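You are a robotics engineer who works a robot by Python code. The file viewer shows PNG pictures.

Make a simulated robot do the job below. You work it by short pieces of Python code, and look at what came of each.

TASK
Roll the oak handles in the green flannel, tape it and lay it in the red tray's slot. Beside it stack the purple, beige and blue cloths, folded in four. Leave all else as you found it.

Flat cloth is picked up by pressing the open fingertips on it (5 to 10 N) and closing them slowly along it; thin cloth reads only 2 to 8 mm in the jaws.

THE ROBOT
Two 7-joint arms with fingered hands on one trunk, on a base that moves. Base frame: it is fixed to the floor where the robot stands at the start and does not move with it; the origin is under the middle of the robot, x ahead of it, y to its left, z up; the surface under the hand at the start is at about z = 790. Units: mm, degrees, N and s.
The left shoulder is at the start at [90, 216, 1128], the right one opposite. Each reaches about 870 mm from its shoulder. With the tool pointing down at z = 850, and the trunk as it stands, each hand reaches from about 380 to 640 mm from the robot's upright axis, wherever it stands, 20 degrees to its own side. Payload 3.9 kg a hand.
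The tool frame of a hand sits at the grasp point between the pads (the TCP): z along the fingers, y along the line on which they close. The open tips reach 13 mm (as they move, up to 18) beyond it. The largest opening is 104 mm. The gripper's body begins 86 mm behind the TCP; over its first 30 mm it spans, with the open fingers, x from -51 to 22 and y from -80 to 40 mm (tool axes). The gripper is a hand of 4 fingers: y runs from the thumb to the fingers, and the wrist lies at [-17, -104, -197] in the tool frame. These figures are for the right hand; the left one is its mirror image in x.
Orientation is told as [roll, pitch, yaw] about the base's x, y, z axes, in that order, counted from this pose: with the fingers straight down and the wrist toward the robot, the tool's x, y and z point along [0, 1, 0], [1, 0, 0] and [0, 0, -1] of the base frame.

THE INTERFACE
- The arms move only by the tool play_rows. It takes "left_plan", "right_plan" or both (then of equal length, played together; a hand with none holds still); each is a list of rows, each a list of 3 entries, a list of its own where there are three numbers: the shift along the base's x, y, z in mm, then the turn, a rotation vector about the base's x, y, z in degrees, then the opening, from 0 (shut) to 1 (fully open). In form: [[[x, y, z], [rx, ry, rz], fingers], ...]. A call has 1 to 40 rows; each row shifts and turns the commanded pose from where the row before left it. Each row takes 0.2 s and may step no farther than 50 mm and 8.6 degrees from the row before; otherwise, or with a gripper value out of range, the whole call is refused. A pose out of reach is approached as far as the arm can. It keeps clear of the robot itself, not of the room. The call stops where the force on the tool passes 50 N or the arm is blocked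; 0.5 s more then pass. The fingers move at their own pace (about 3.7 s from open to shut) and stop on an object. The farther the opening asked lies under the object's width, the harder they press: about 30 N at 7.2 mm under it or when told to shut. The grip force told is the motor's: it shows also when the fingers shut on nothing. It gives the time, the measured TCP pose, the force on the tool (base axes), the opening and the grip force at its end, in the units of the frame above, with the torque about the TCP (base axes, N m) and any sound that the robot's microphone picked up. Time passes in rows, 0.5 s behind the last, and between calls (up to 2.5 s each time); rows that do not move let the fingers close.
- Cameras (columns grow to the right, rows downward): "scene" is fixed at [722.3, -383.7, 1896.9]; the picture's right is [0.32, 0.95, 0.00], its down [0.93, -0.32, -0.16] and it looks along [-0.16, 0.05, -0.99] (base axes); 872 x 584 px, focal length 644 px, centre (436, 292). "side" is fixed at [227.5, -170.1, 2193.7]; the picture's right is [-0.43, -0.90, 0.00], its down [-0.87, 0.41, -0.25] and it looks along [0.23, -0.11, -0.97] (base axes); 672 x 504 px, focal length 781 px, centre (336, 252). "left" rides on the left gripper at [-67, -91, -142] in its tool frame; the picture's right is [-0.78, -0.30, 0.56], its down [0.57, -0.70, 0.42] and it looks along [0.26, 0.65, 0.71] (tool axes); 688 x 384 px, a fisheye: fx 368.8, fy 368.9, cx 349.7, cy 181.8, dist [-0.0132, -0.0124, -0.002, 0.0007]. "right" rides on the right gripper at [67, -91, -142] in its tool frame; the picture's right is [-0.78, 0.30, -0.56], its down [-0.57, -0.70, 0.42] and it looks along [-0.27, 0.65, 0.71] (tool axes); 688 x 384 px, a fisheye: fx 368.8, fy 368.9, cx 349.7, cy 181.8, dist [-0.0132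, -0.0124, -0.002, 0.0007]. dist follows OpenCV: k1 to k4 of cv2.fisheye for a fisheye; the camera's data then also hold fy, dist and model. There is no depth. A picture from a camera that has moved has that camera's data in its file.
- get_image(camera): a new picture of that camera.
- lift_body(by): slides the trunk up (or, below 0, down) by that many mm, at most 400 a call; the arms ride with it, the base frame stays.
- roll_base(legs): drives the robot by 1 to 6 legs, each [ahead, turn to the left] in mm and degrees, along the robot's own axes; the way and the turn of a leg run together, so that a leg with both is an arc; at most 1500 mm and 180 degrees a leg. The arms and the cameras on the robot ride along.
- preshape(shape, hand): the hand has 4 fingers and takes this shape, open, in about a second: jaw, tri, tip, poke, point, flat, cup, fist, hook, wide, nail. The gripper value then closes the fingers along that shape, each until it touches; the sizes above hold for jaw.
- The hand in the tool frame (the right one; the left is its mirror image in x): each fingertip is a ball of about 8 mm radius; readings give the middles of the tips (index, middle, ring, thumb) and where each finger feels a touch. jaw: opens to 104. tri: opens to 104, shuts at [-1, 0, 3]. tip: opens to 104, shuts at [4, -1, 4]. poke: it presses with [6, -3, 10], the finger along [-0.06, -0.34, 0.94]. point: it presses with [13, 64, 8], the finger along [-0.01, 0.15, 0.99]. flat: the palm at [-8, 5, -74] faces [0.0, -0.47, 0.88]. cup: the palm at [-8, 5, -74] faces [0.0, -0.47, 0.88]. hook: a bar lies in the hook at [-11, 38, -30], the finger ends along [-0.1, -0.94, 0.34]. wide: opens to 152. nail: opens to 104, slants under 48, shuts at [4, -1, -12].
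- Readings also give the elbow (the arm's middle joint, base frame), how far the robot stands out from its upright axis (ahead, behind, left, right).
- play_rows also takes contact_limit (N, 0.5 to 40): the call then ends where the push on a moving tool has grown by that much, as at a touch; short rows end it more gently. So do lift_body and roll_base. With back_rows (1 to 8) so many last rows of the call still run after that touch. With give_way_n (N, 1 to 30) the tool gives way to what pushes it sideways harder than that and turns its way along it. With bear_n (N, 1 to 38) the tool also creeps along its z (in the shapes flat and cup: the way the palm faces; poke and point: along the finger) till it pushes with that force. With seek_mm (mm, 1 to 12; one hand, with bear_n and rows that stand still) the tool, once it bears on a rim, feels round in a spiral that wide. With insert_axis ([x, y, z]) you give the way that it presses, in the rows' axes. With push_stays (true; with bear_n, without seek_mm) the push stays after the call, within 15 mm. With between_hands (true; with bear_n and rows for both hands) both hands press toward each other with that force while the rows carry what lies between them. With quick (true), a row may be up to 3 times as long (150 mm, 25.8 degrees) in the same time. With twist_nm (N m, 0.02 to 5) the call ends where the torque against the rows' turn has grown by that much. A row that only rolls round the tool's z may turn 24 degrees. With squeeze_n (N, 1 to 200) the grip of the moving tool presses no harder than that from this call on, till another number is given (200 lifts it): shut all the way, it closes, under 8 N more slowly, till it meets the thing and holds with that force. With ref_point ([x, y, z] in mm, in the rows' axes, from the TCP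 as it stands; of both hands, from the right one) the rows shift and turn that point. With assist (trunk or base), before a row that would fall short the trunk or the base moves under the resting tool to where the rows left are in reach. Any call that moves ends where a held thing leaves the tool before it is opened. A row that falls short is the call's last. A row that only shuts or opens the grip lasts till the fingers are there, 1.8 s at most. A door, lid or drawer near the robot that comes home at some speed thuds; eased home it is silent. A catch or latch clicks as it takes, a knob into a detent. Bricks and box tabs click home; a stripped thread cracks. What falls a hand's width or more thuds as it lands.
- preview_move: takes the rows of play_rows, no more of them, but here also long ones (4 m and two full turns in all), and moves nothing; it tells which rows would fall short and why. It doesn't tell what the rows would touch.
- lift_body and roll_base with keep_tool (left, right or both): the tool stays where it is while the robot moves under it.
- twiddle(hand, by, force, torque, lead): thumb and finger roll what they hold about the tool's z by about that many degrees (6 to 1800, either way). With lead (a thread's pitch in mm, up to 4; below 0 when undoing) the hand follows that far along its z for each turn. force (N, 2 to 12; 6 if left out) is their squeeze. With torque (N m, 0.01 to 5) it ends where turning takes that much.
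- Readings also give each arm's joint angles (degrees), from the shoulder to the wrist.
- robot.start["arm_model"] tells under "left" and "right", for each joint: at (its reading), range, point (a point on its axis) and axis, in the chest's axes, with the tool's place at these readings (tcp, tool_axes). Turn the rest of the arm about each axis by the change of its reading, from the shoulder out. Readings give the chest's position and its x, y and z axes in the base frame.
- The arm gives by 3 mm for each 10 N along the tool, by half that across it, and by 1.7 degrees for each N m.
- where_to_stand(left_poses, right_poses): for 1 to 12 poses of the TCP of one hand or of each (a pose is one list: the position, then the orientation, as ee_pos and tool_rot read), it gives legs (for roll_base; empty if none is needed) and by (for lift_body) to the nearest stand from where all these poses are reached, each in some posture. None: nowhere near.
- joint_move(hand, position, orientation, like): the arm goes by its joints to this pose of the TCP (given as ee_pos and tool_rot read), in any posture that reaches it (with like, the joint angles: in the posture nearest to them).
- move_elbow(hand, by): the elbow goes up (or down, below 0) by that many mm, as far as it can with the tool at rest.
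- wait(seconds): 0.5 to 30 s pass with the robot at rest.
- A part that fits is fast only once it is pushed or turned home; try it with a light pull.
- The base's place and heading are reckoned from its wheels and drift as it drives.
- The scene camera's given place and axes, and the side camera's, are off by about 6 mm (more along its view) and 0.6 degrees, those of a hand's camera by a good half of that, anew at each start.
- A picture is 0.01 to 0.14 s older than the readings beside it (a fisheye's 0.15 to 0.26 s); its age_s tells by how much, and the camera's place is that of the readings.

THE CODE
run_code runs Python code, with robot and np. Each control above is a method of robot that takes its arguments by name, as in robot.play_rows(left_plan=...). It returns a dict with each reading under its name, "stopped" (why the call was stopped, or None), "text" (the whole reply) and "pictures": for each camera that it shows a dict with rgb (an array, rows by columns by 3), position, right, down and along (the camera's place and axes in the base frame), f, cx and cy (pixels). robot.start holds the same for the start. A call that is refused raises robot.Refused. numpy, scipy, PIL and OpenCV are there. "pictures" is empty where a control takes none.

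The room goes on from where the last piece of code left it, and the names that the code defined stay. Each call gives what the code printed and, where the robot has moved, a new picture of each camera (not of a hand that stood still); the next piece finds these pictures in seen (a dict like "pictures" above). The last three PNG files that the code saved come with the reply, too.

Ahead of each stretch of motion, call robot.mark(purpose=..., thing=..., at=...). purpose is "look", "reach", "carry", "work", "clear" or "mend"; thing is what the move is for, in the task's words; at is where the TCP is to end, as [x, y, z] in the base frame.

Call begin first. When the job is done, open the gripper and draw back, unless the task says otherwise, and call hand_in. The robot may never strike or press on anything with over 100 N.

Request:
begin()

```text
The code runs in /workdir/runs/start0.
time: 0.0
left_ee_pos: [609.7, -43.4, 1057.3]
left_tool_rot: [0.2, -0.1, 0.4]
left_force: [0.0, 0.0, 0.0]
left_moment: [0.0, 0.0, 0.0]
left_grip_width: 103.7
left_gripper_force: 0.0
left_shape: jaw
left_fingertips: [[-11.8, 59.6, 3.0], [11.1, 60.1, 4.7], [34.7, 60.0, 0.0], [0.1, -59.2, 1.3]]
left_joint angles: [99.6, 39.7, -67.8, 78.0, -109.3, 83.7, -120.0]
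left_elbow: [362.2, 280.0, 1208.0]
right_ee_pos: [379.7, -472.4, 1078.7]
right_tool_rot: [0.0, -0.5, -0.1]
right_force: [0.0, 0.0, 0.0]
right_moment: [0.0, 0.0, 0.0]
right_grip_width: 103.7
right_gripper_force: 0.1
right_shape: jaw
right_fingertips: [[11.8, 59.5, 2.9], [-10.7, 59.7, 4.3], [-35.0, 59.3, -0.1], [-0.1, -59.8, 1.1]]
right_joint angles: [-19.0, 67.9, 60.0, 129.5, 85.7, -98.2, 16.9]
right_elbow: [24.0, -498.9, 1025.0]
trunk travel left (down, up): [-558.0, 382.0]
robot x, y, heading: [-1.0, 5.1, 0.2]
stands out: [680.0, 240.0, 350.0, 560.0]
chest position: [0.2, -0.3, 1104.8]
chest axes: [[1.0, 0.0, -0.0002], [0.0, 1.0, 0.0002], [0.0002, -0.0002, 1.0]]
at 0 s; pictures: scene, right, left, side
```

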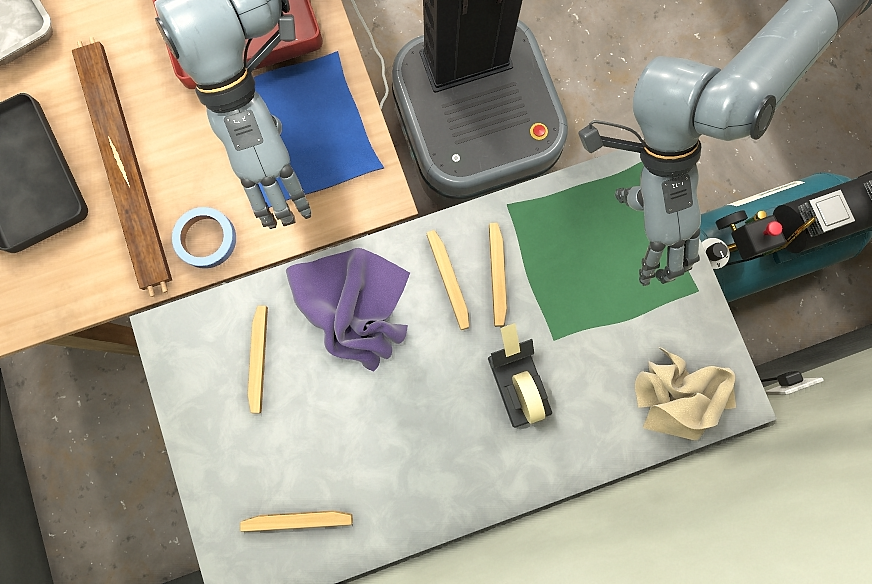

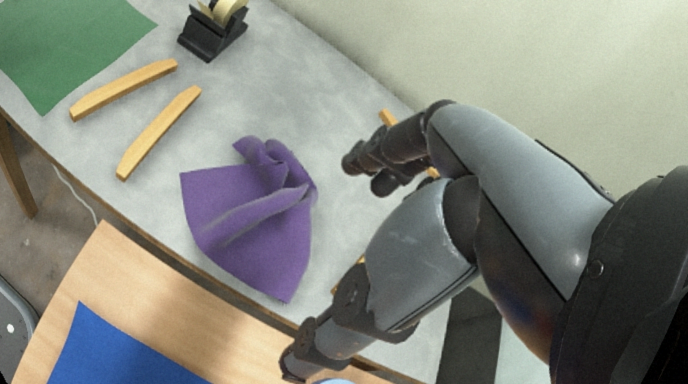

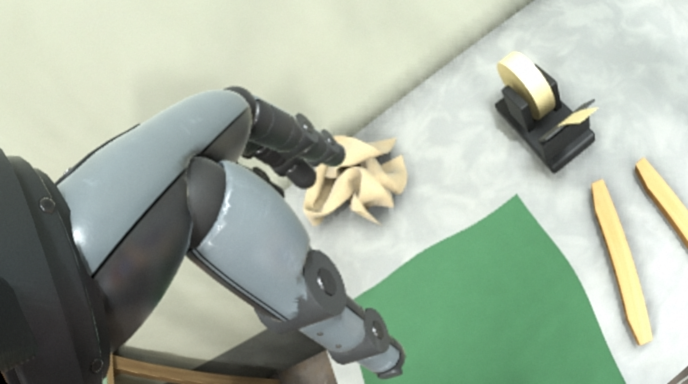

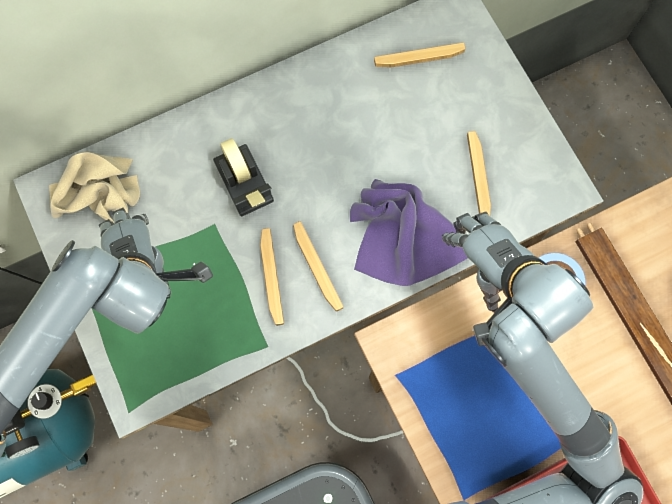

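```python
import numpy as np, cv2, json
from PIL import Image
s=robot.start
print({k:(v if k not in('pictures','text') else '..') for k,v in s.items()})
for k,p in s['pictures'].items():
    print(k,{a:(b if a!='rgb' else b.shape) for a,b in p.items()})
def up(p,name,box=None,sc=2):
    im=Image.fromarray(p['rgb'])
    if box: im=im.crop(box)
    im=im.resize((int(im.width*sc),int(im.height*sc)),Image.LANCZOS); im.save(name)
up(s['pictures']['scene'],'a.png',sc=2)
up(s['pictures']['side'],'b.png',sc=2.5)
```

```text
{'stopped': None, 'text': '..', 'time': 0.0, 'left_ee_pos': [609.7, -43.4, 1057.3], 'left_tool_rot': [0.2, -0.1, 0.4], 'left_force': [0.0, 0.0, 0.0], 'left_moment': [0.0, 0.0, 0.0], 'left_grip_width': 103.7, 'left_gripper_force': 0.0, 'left_shape': 'jaw', 'left_fingertips': [[-11.8, 59.6, 3.0], [11.1, 60.1, 4.7], [34.7, 60.0, 0.0], [0.1, -59.2, 1.3]], 'left_joint angles': [99.6, 39.7, -67.8, 78.0, -109.3, 83.7, -120.0], 'left_elbow': [362.2, 280.0, 1208.0], 'right_ee_pos': [379.7, -472.4, 1078.7], 'right_tool_rot': [0.0, -0.5, -0.1], 'right_force': [0.0, 0.0, 0.0], 'right_moment': [0.0, 0.0, 0.0], 'right_grip_width': 103.7, 'right_gripper_force': 0.1, 'right_shape': 'jaw', 'right_fingertips': [[11.8, 59.5, 2.9], [-10.7, 59.7, 4.3], [-35.0, 59.3, -0.1], [-0.1, -59.8, 1.1]], 'right_joint angles': [-19.0, 67.9, 60.0, 129.5, 85.7, -98.2, 16.9], 'right_elbow': [24.0, -498.9, 1025.0], 'trunk travel left (down, up)': [-558.0, 382.0], 'robot x, y, heading': [-1.0, 5.1, 0.2], 'stands out': [680.0, 240.0, 350.0, 560.0], 'chest position': [0.2, -0.3, 1104.8], 'chest axes': [[1.0, 0.0, -0.0002], [0.0, 1.0, 0.0002], [0.0002, -0.0002, 1.0]], 'pictures': '..', 'arm_model': {'left': {'at': [99.64, 39.72, -67.85, 78.05, -109.25, 83.69, -120.04], 'range': [[-66.0, 170.0], [-23.0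, 147.0], [-147.0, 147.0], [2.0, 144.0], [-164.0, 164.0], [-115.0, 115.0], [-172.0, 172.0]], 'point': [[69.8, 153.7, 0.1], [90.1, 216.1, 23.0], [169.1, 243.9, 45.6], [361.9, 280.7, 103.2], [437.9, 202.3, 132.7], [504.3, -27.6, 149.1], [537.5, -27.2, 105.3]], 'axis': [[0.0, -0.9554, -0.2954], [-0.1676, -0.2912, 0.9419], [-0.9106, -0.3205, -0.2611], [0.2977, -0.0702, -0.9521], [-0.4691, 0.8578, -0.2099], [0.6868, 0.5038, 0.524], [-0.6035, -0.0067, 0.7974]], 'slides': [False, False, False, False, False, False, False], 'tcp': [609.3, -43.0, -47.2], 'tool_axes': [[-0.007, 1.0, 0.0031], [1.0, 0.007, 0.0021], [0.0021, 0.0031, -1.0]]}, 'right': {'at': [-19.03, 67.91, 59.97, 129.52, 85.74, -98.24, 16.91], 'range': [[-66.0, 170.0], [-23.0, 147.0], [-147.0, 147.0], [2.0, 144.0], [-164.0, 164.0], [-115.0, 115.0], [-172.0, 172.0]], 'point': [[69.8, -153.4, 0.1], [63.1, -222.5, 1.2], [45.2, -302.1, -28.6], [24.1, -499.0, -79.8], [104.9, -496.1, -0.8], [273.1, -488.6, 170.0], [306.6, -488.7, 126.4]], 'axis': [[0.0, -0.9553, 0.2957], [-0.9454, 0.0964, 0.3113], [-0.2063, -0.9164, -0.3429], [-0.6922, -0.111, 0.7131], [0.6648, 0.2865, 0.6899], [0.2287, -0.9572, 0.1772], [0.6085, -0.0015, -0.7935]], 'slides': [False, False, False, False, False, False, False], 'tcp': [379.2, -472.1, -25.7], 'tool_axes': [[0.0022, 1.0, -0.0002], [1.0, -0.0022, 0.0084], [0.0084, -0.0002, -1.0]]}}}
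scene {'position': array([ 722.3, -383.7, 1896.9]), 'right': array([0.3245, 0.9459, 0.    ]), 'down': array([ 0.933 , -0.3201, -0.1644]), 'along': array([-0.1555,  0.0534, -0.9864]), 'f': 643.6, 'cx': 436.0, 'cy': 292.0, 'age_s': 0.038, 'rgb': (584, 872, 3)}
right {'position': array([ 288.1, -405.6, 1220. ]), 'right': array([ 0.2898, -0.7765,  0.5595]), 'down': array([-0.6987, -0.5712, -0.4308]), 'along': array([ 0.6541, -0.2661, -0.7081]), 'f': 368.8, 'cx': 349.7, 'cy': 181.8, 'fy': 368.9, 'dist': array([-0.0132, -0.0124, -0.002 ,  0.0007]), 'model': 'fisheye', 'age_s': 0.246, 'rgb': (384, 688, 3)}
left {'position': array([ 519.5, -111.2, 1199.1]), 'right': array([-0.2894, -0.776 , -0.5606]), 'down': array([-0.7043,  0.5692, -0.4243]), 'along': array([ 0.6482,  0.2721, -0.7112]), 'f': 368.8, 'cx': 349.7, 'cy': 181.8, 'fy': 368.9, 'dist': array([-0.0132, -0.0124, -0.002 ,  0.0007]), 'model': 'fisheye', 'age_s': 0.177, 'rgb': (384, 688, 3)}
side {'position': array([ 227.5, -170.1, 2193.7]), 'right': array([-0.4288, -0.9034,  0.    ]), 'down': array([-0.8741,  0.4149, -0.2525]), 'along': array([ 0.2281, -0.1083, -0.9676]), 'f': 780.8, 'cx': 336.0, 'cy': 252.0, 'age_s': 0.049, 'rgb': (504, 672, 3)}
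at 0 s; pictures: a.png, b.png
```

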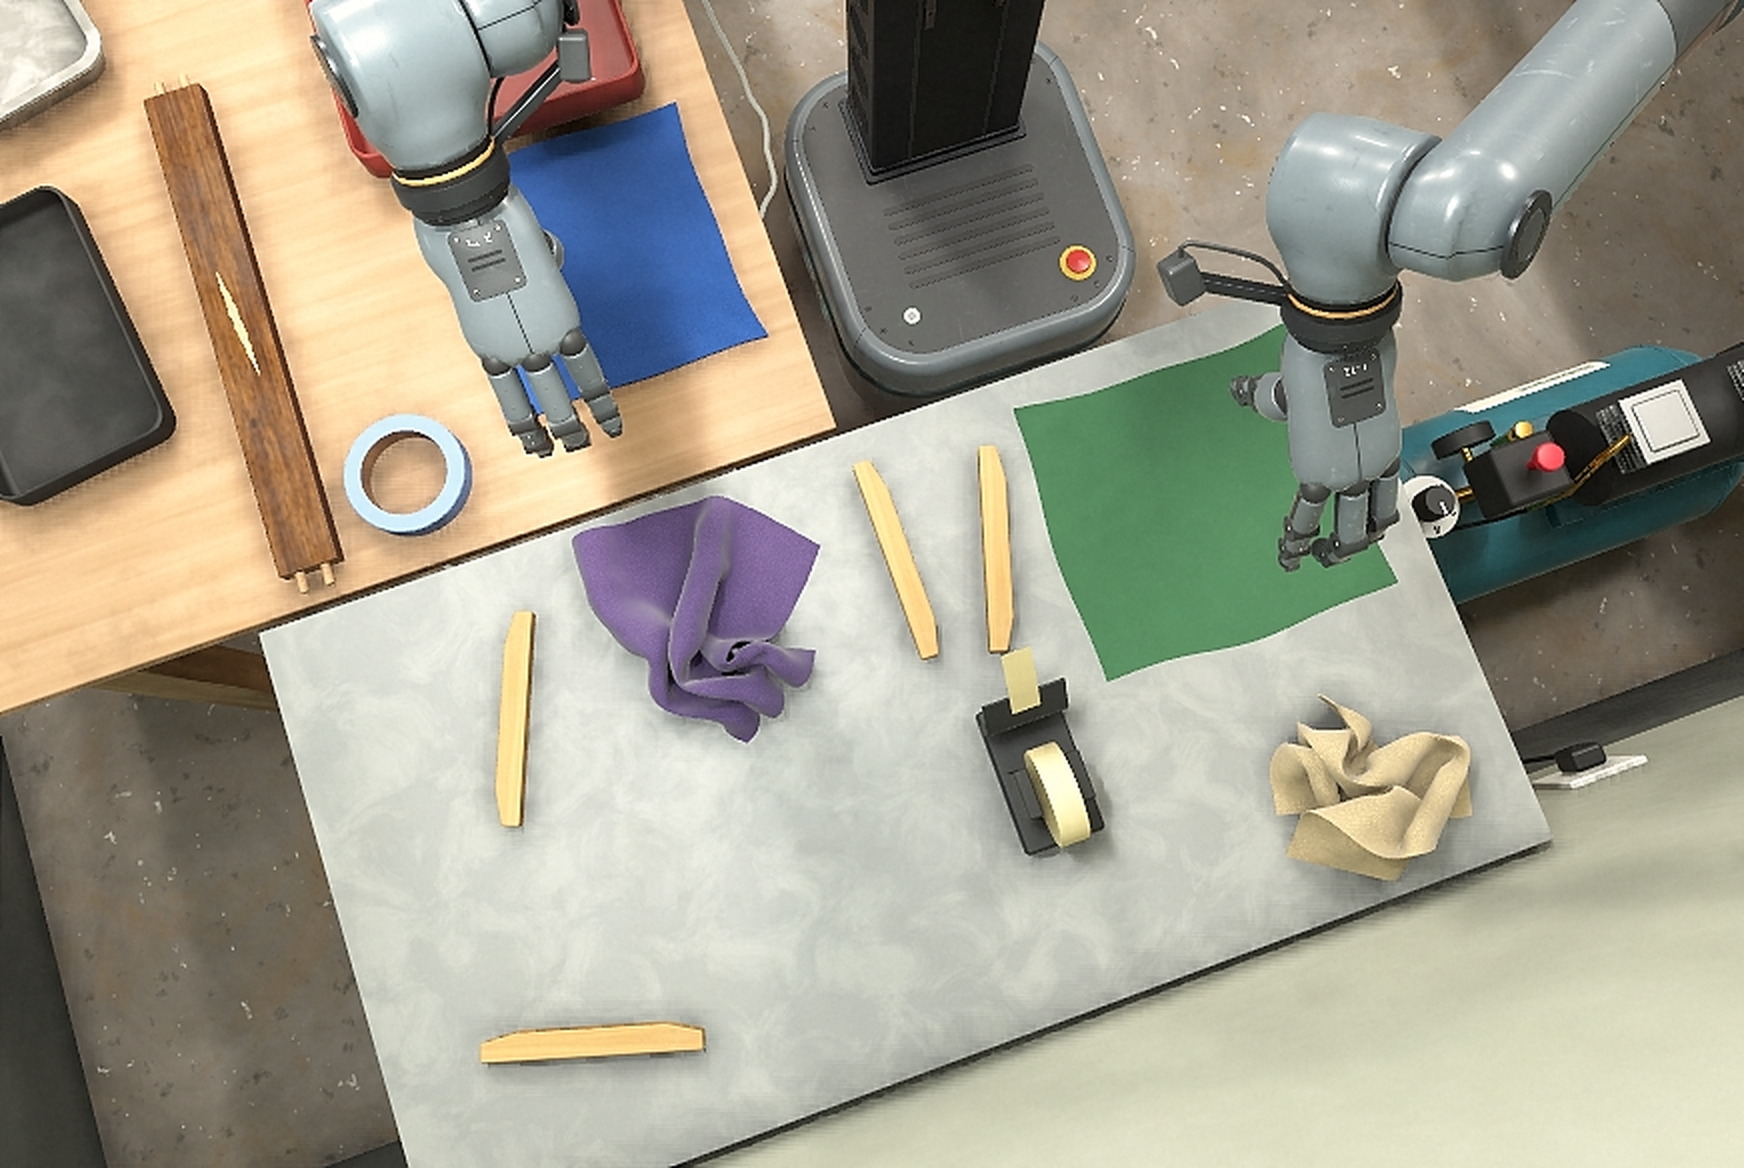

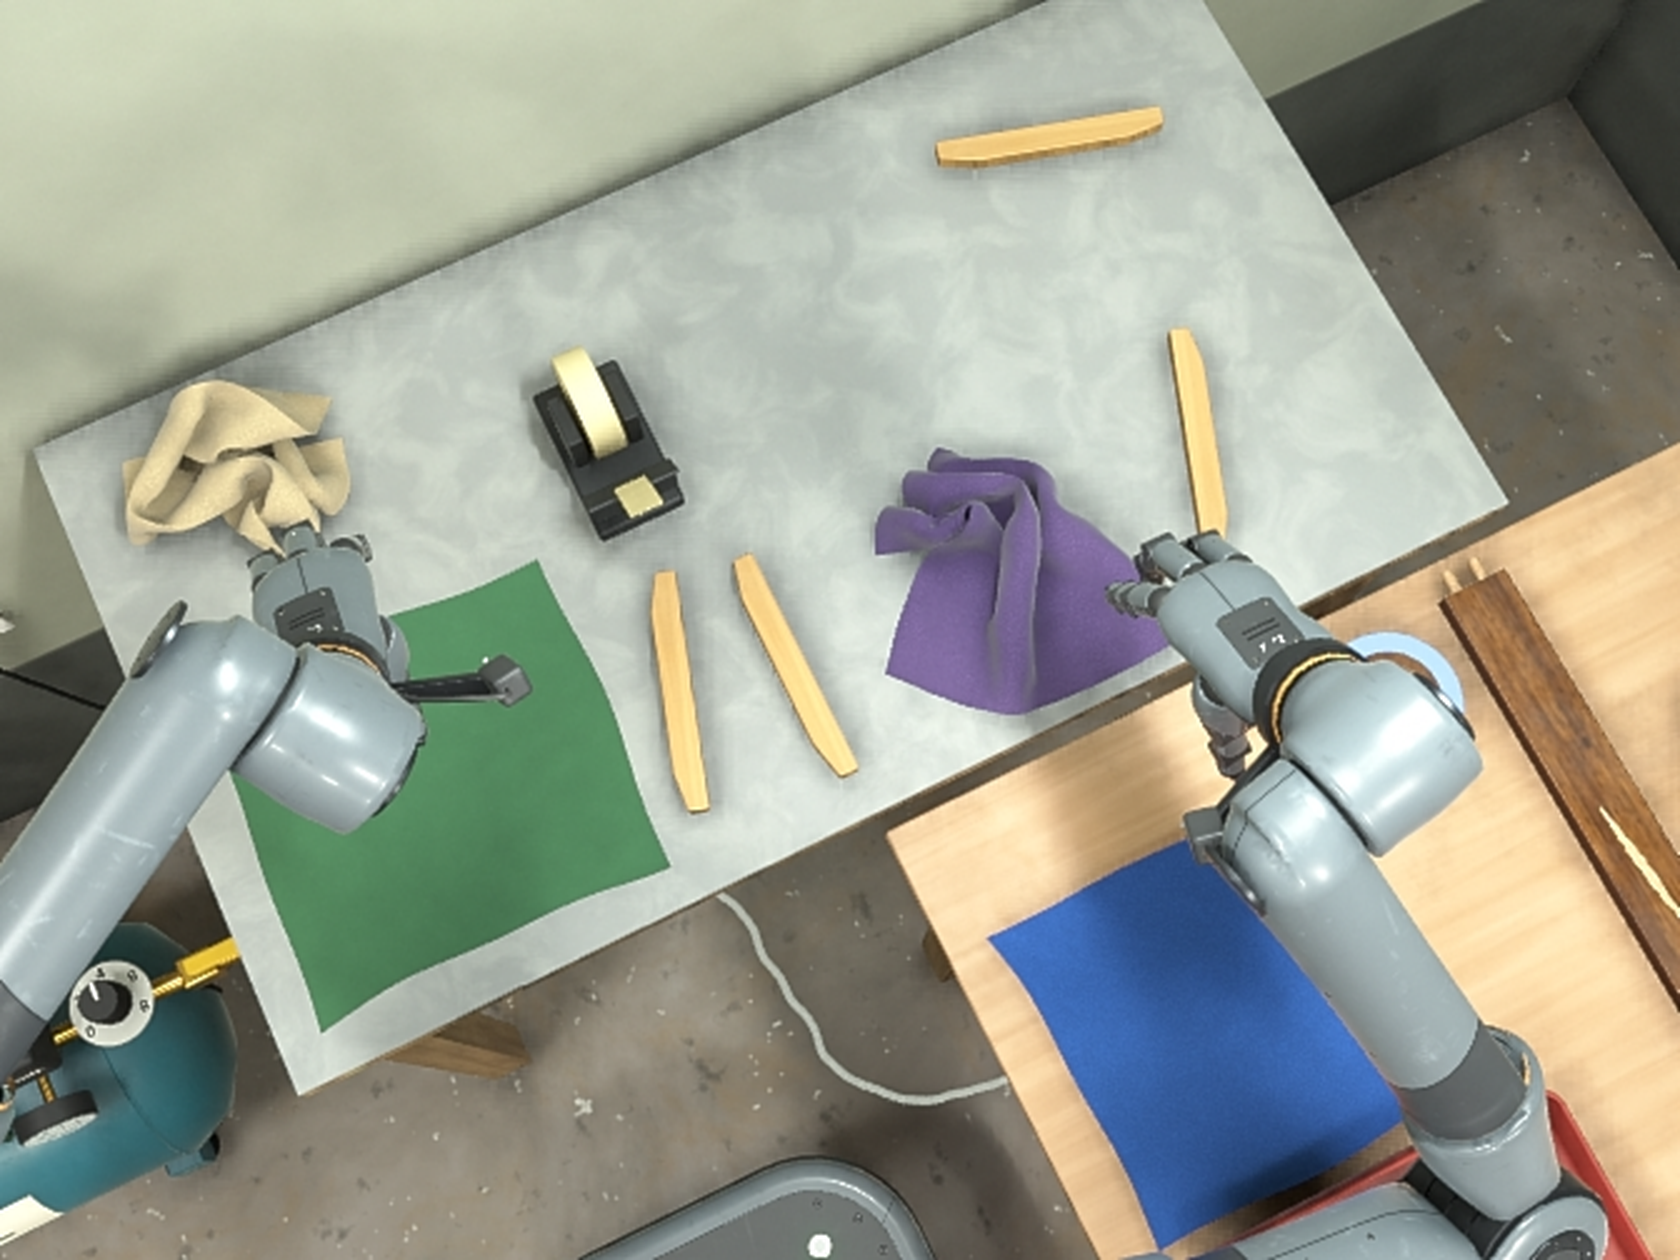

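```python
from scipy.spatial.transform import Rotation as Rot
from PIL import ImageDraw
def ray(p,u,v):
    x=(u-p['cx'])/p['f']; y=(v-p['cy'])/p.get('fy',p['f'])
    if p.get('model')=='fisheye':
        td=np.hypot(x,y); k=p['dist']; t=td
        for _ in range(20):
            t=td/(1+k[0]*t**2+k[1]*t**4+k[2]*t**6+k[3]*t**8)
        d=np.array([x/td*np.sin(t),y/td*np.sin(t),np.cos(t)]) if td>1e-9 else np.array([0,0,1.])
    else: d=np.array([x,y,1.])
    d=d[0]*np.array(p['right'])+d[1]*np.array(p['down'])+d[2]*np.array(p['along'])
    return np.array(p['position'],float),d/np.linalg.norm(d)
def unp(p,u,v,z):
    o,d=ray(p,u,v); return o+d*(z-o[2])/d[2]
def proj(p,P):
    P=np.asarray(P,float)-np.array(p['position'])
    x=P@np.array(p['right']);y=P@np.array(p['down']);z=P@np.array(p['along'])
    if p.get('model')=='fisheye':
        r=np.hypot(x,y)+1e-9; t=np.arctan2(r,z); k=p['dist']
        td=t*(1+k[0]*t**2+k[1]*t**4+k[2]*t**6+k[3]*t**8)
        return np.stack([p['cx']+p['f']*td*x/r,p['cy']+p['fy']*td*y/r],-1)
    return np.stack([p['cx']+p['f']*x/z,p['cy']+p['f']*y/z],-1)
def tri(*obs):
    A=np.zeros((3,3));b=np.zeros(3);rs=[]
    for p,u,v in obs:
        o,d=ray(p,u,v);M=np.eye(3)-np.outer(d,d);A+=M;b+=M@o;rs.append((o,M))
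    X=np.linalg.solve(A,b)
    return X.round(1),[round(float(np.linalg.norm(M@(X-o))),1) for o,M in rs]
def ortho(p,x0,x1,y0,y1,z,name=None,sc=1.5,grid=50,pts=None):
    # up = +x, left = +y
    H=int((x1-x0)*sc);W=int((y1-y0)*sc)
    X=x1-(np.arange(H)+.5)/sc;Y=y1-(np.arange(W)+.5)/sc
    XX,YY=np.meshgrid(X,Y,indexing='ij')
    uv=proj(p,np.stack([XX,YY,np.full_like(XX,z)],-1)).astype(np.float32)
    im=cv2.remap(p['rgb'],uv[...,0]-.5,uv[...,1]-.5,cv2.INTER_CUBIC)
    raw=im.copy()
    I=Image.fromarray(im);d=ImageDraw.Draw(I,'RGBA')
    if grid:
        for x in range(int(np.ceil(x0/grid)*grid),int(x1)+1,grid):
            r=(x1-x)*sc;d.line([(0,r),(W,r)],fill=(255,0,0,70));d.text((2,r+1),str(x),fill=(255,0,0,255))
        for y in range(int(np.ceil(y0/grid)*grid),int(y1)+1,grid):
            c=(y1-y)*sc;d.line([(c,0),(c,H)],fill=(255,0,0,70));d.text((c+2,2),str(y),fill=(255,0,0,255))
    if pts is not None:
        for q in pts:
            c=(y1-q[1])*sc;r=(x1-q[0])*sc;d.ellipse([c-3,r-3,c+3,r+3],outline=(255,0,255,255))
    if name:I.save(name)
    return raw
S=s['pictures'];sc_,sd_=S['scene'],S['side']
pairs={'tabcorner R near':((260,634),(1508,503)),'tab far L':((1551,843),(34,449)),'wood corner':((835,428),(887,833)),
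'blue c1':((767,336),(988,937)),'green c1':((1014,409),(669,866)),'green c2':((1109,681),(538,560)),'blue c2':((677,102),(1155,1247)),
'tape tip':((1016,651),(645,510)),'dowel':((303,592),(1474,560)),'purple c':((820,546),(886,673)),'h4 end':((482,1052),(1161,117))}
for k,(a,b) in pairs.items():
    print(k,tri((sc_,a[0]/2,a[1]/2),(sd_,b[0]/2.5,b[1]/2.5)),unp(sc_,a[0]/2,a[1]/2,790).round(),unp(sd_,b[0]/2.5,b[1]/2.5,790).round())
ortho(sc_,-200,1000,-1100,400,790,'a.png',sc=1.1)
ortho(sd_,-200,1000,-1100,400,790,'b.png',sc=1.1)
```

```text
tabcorner R near (array([ 426.9, -820.1,  818.9]), [6.9, 6.9]) [ 417. -839.  790.] [ 431. -826.  790.]
tab far L (array([952.4, 163. , 772.3]), [9.1, 9.1]) [943. 146. 790.] [950. 166. 790.]
wood corner (array([ 404.8, -301.1,  782.6]), [8.1, 8.1]) [ 404. -309.  790.] [ 407. -293.  790.]
blue c1 (array([ 306. , -332.7,  791. ]), [7.6, 7.6]) [ 303. -340.  790.] [ 308. -326.  790.]
green c1 (array([ 446.5, -148.4,  805.9]), [8.2, 8.2]) [ 439. -153.  790.] [ 452. -141.  790.]
green c2 (array([ 697.8, -152.8,  798.4]), [7.8, 7.8]) [ 694. -158.  790.] [ 705. -146.  790.]
blue c2 (array([  69.1, -340.9,  801.7]), [7.7, 7.7]) [  59. -348.  790.] [  70. -335.  790.]
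tape tip (array([ 656.8, -236.1,  923.3]), [8.8, 8.8]) [ 644. -225.  790.] [ 706. -234.  790.]
dowel (array([ 400.7, -780.6,  807.3]), [7.4, 7.4]) [ 394. -795.  790.] [ 403. -780.  790.]
purple c (array([ 507.7, -349. ,  808.8]), [7.9, 7.9]) [ 501. -356.  790.] [ 514. -344.  790.]
h4 end (array([ 810.2, -729.7,  836.5]), [8.1, 8.1]) [ 813. -754.  790.] [ 831. -740.  790.]
at 0 s; pictures: a.png, b.png
```

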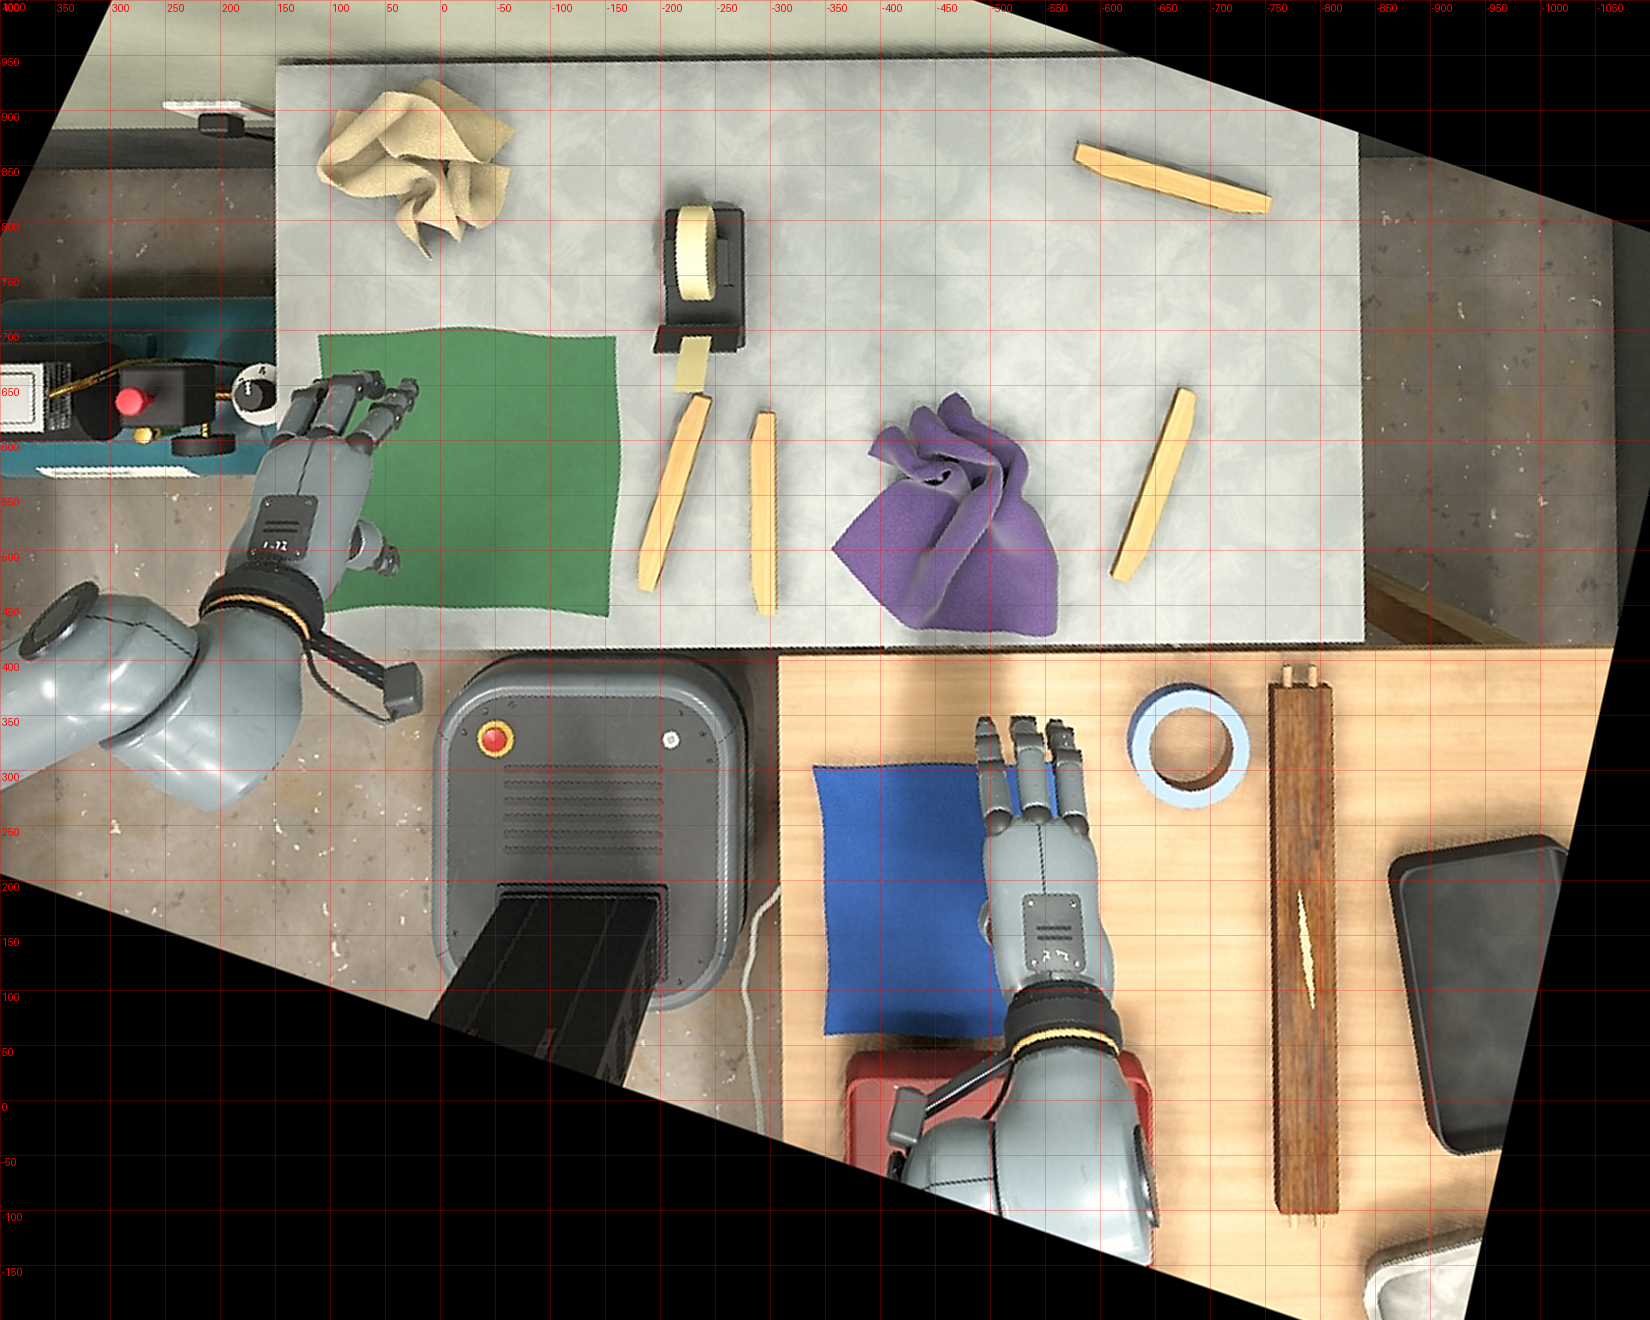

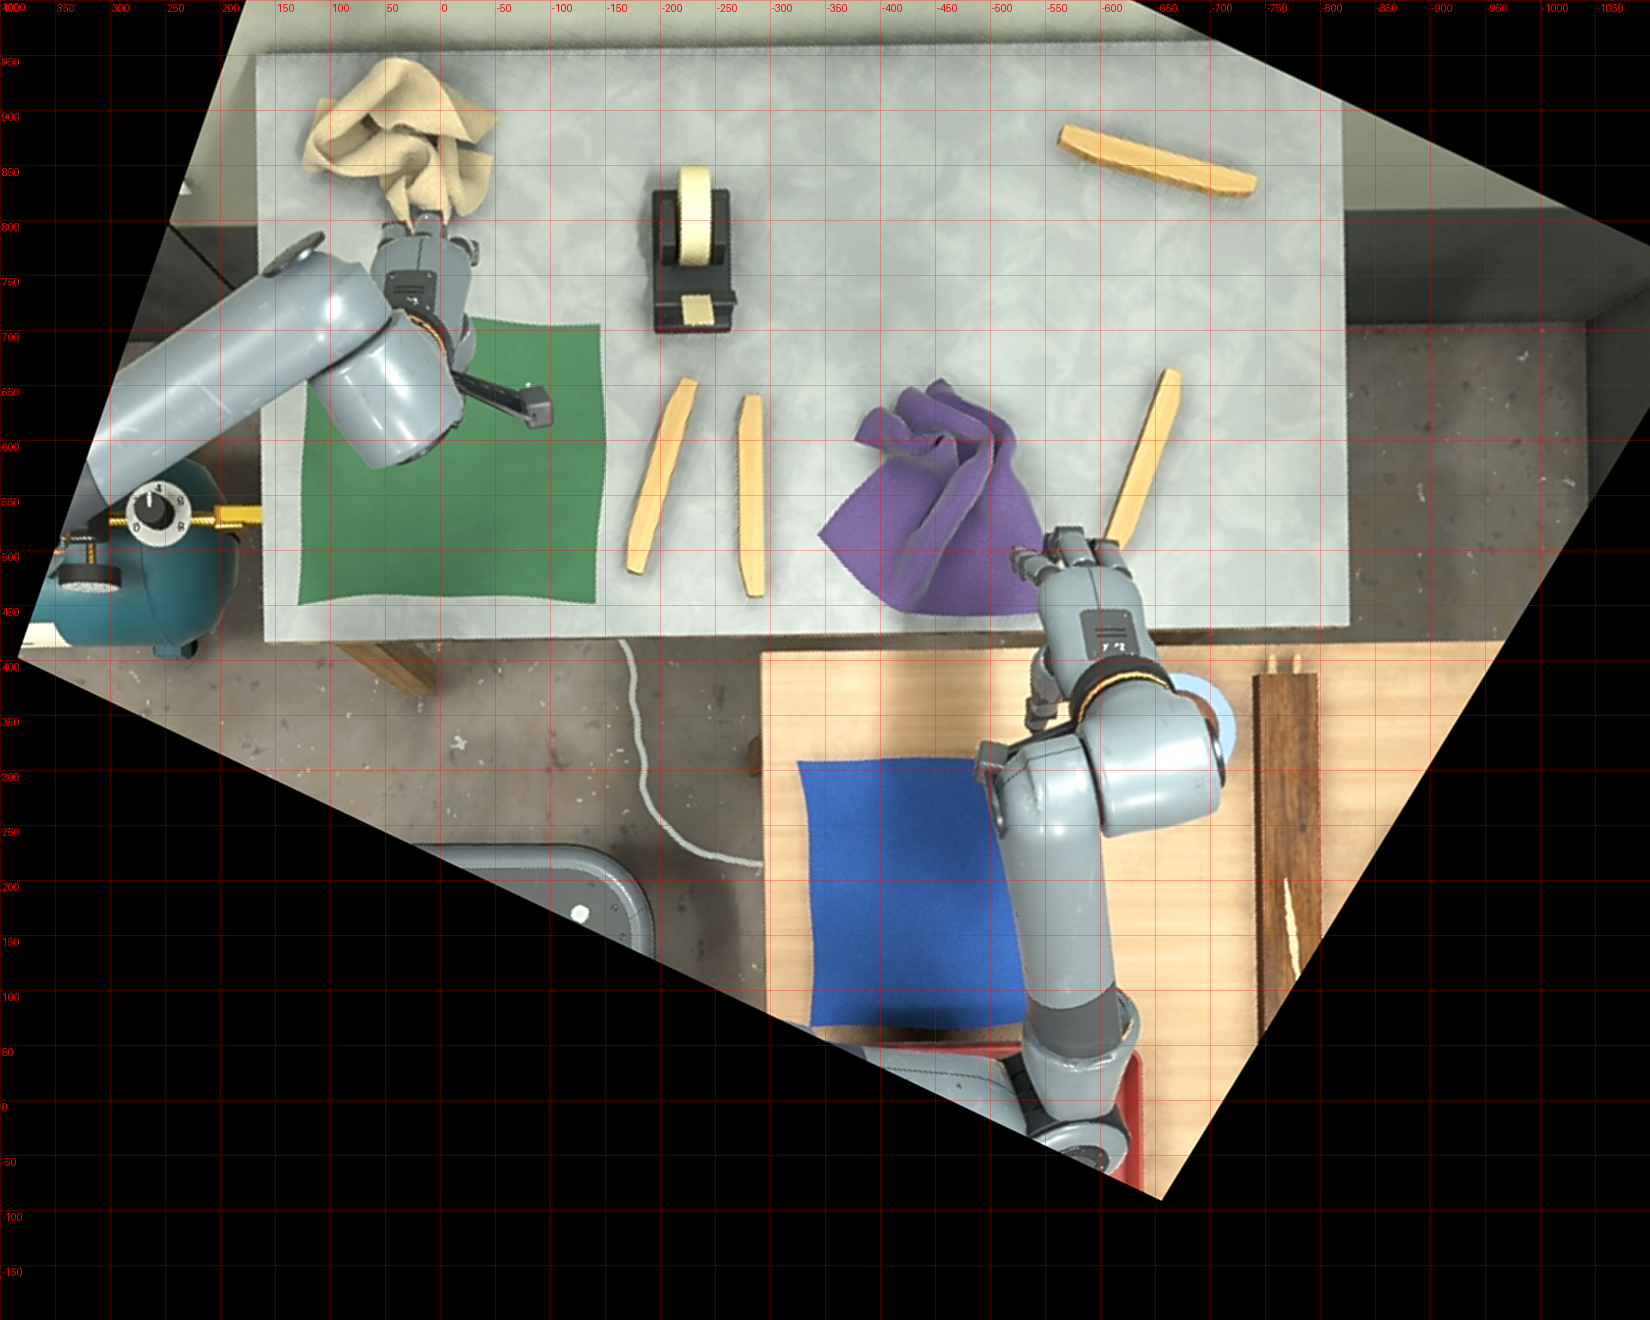

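```python
def gi(cam,n=1):
    ps=[]
    for i in range(n):
        r=robot.get_image(camera=cam)
        p=r['pictures'][cam] if 'pictures' in r else r
        ps.append(p)
    p=dict(ps[-1]); p['rgb']=np.mean([q['rgb'].astype(float) for q in ps],0).round().astype(np.uint8)
    return p
def crop(p,box,sc):
    im=Image.fromarray(p['rgb']).crop(box); return im.resize((int(im.width*sc),int(im.height*sc)),Image.BICUBIC)
def mont(ims,name,cols=None):
    cols=cols or len(ims); rows=[ims[i:i+cols] for i in range(0,len(ims),cols)]
    W=max(sum(i.width for i in r) for r in rows);H=sum(max(i.height for i in r) for r in rows)
    M=Image.new('RGB',(W,H));y=0
    for r in rows:
        x=0
        for i in r: M.paste(i,(x,y));x+=i.width
        y+=max(i.height for i in r)
    M.save(name)
P0={c:gi(c,4) for c in ['scene','side','left','right']}
mont([crop(P0['scene'],(470,310,570,440),6),crop(P0['side'],(195,125,290,230),7),crop(P0['left'],(480,40,620,185),5),crop(P0['right'],(165,0,265,75),8)],'a.png',2)
mont([crop(P0['scene'],(415,210,525,340),6),crop(P0['scene'],(230,295,290,425),6),crop(P0['scene'],(230,495,360,545),6),crop(P0['right'],(55,45,215,190),5),crop(P0['left'],(575,145,688,355),4)],'b.png',3)
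print(robot.get_image(camera='scene').keys())
```

```text
dict_keys(['stopped', 'text', 'taken', 'pictures'])
at 0 s; pictures: a.png, b.png
```

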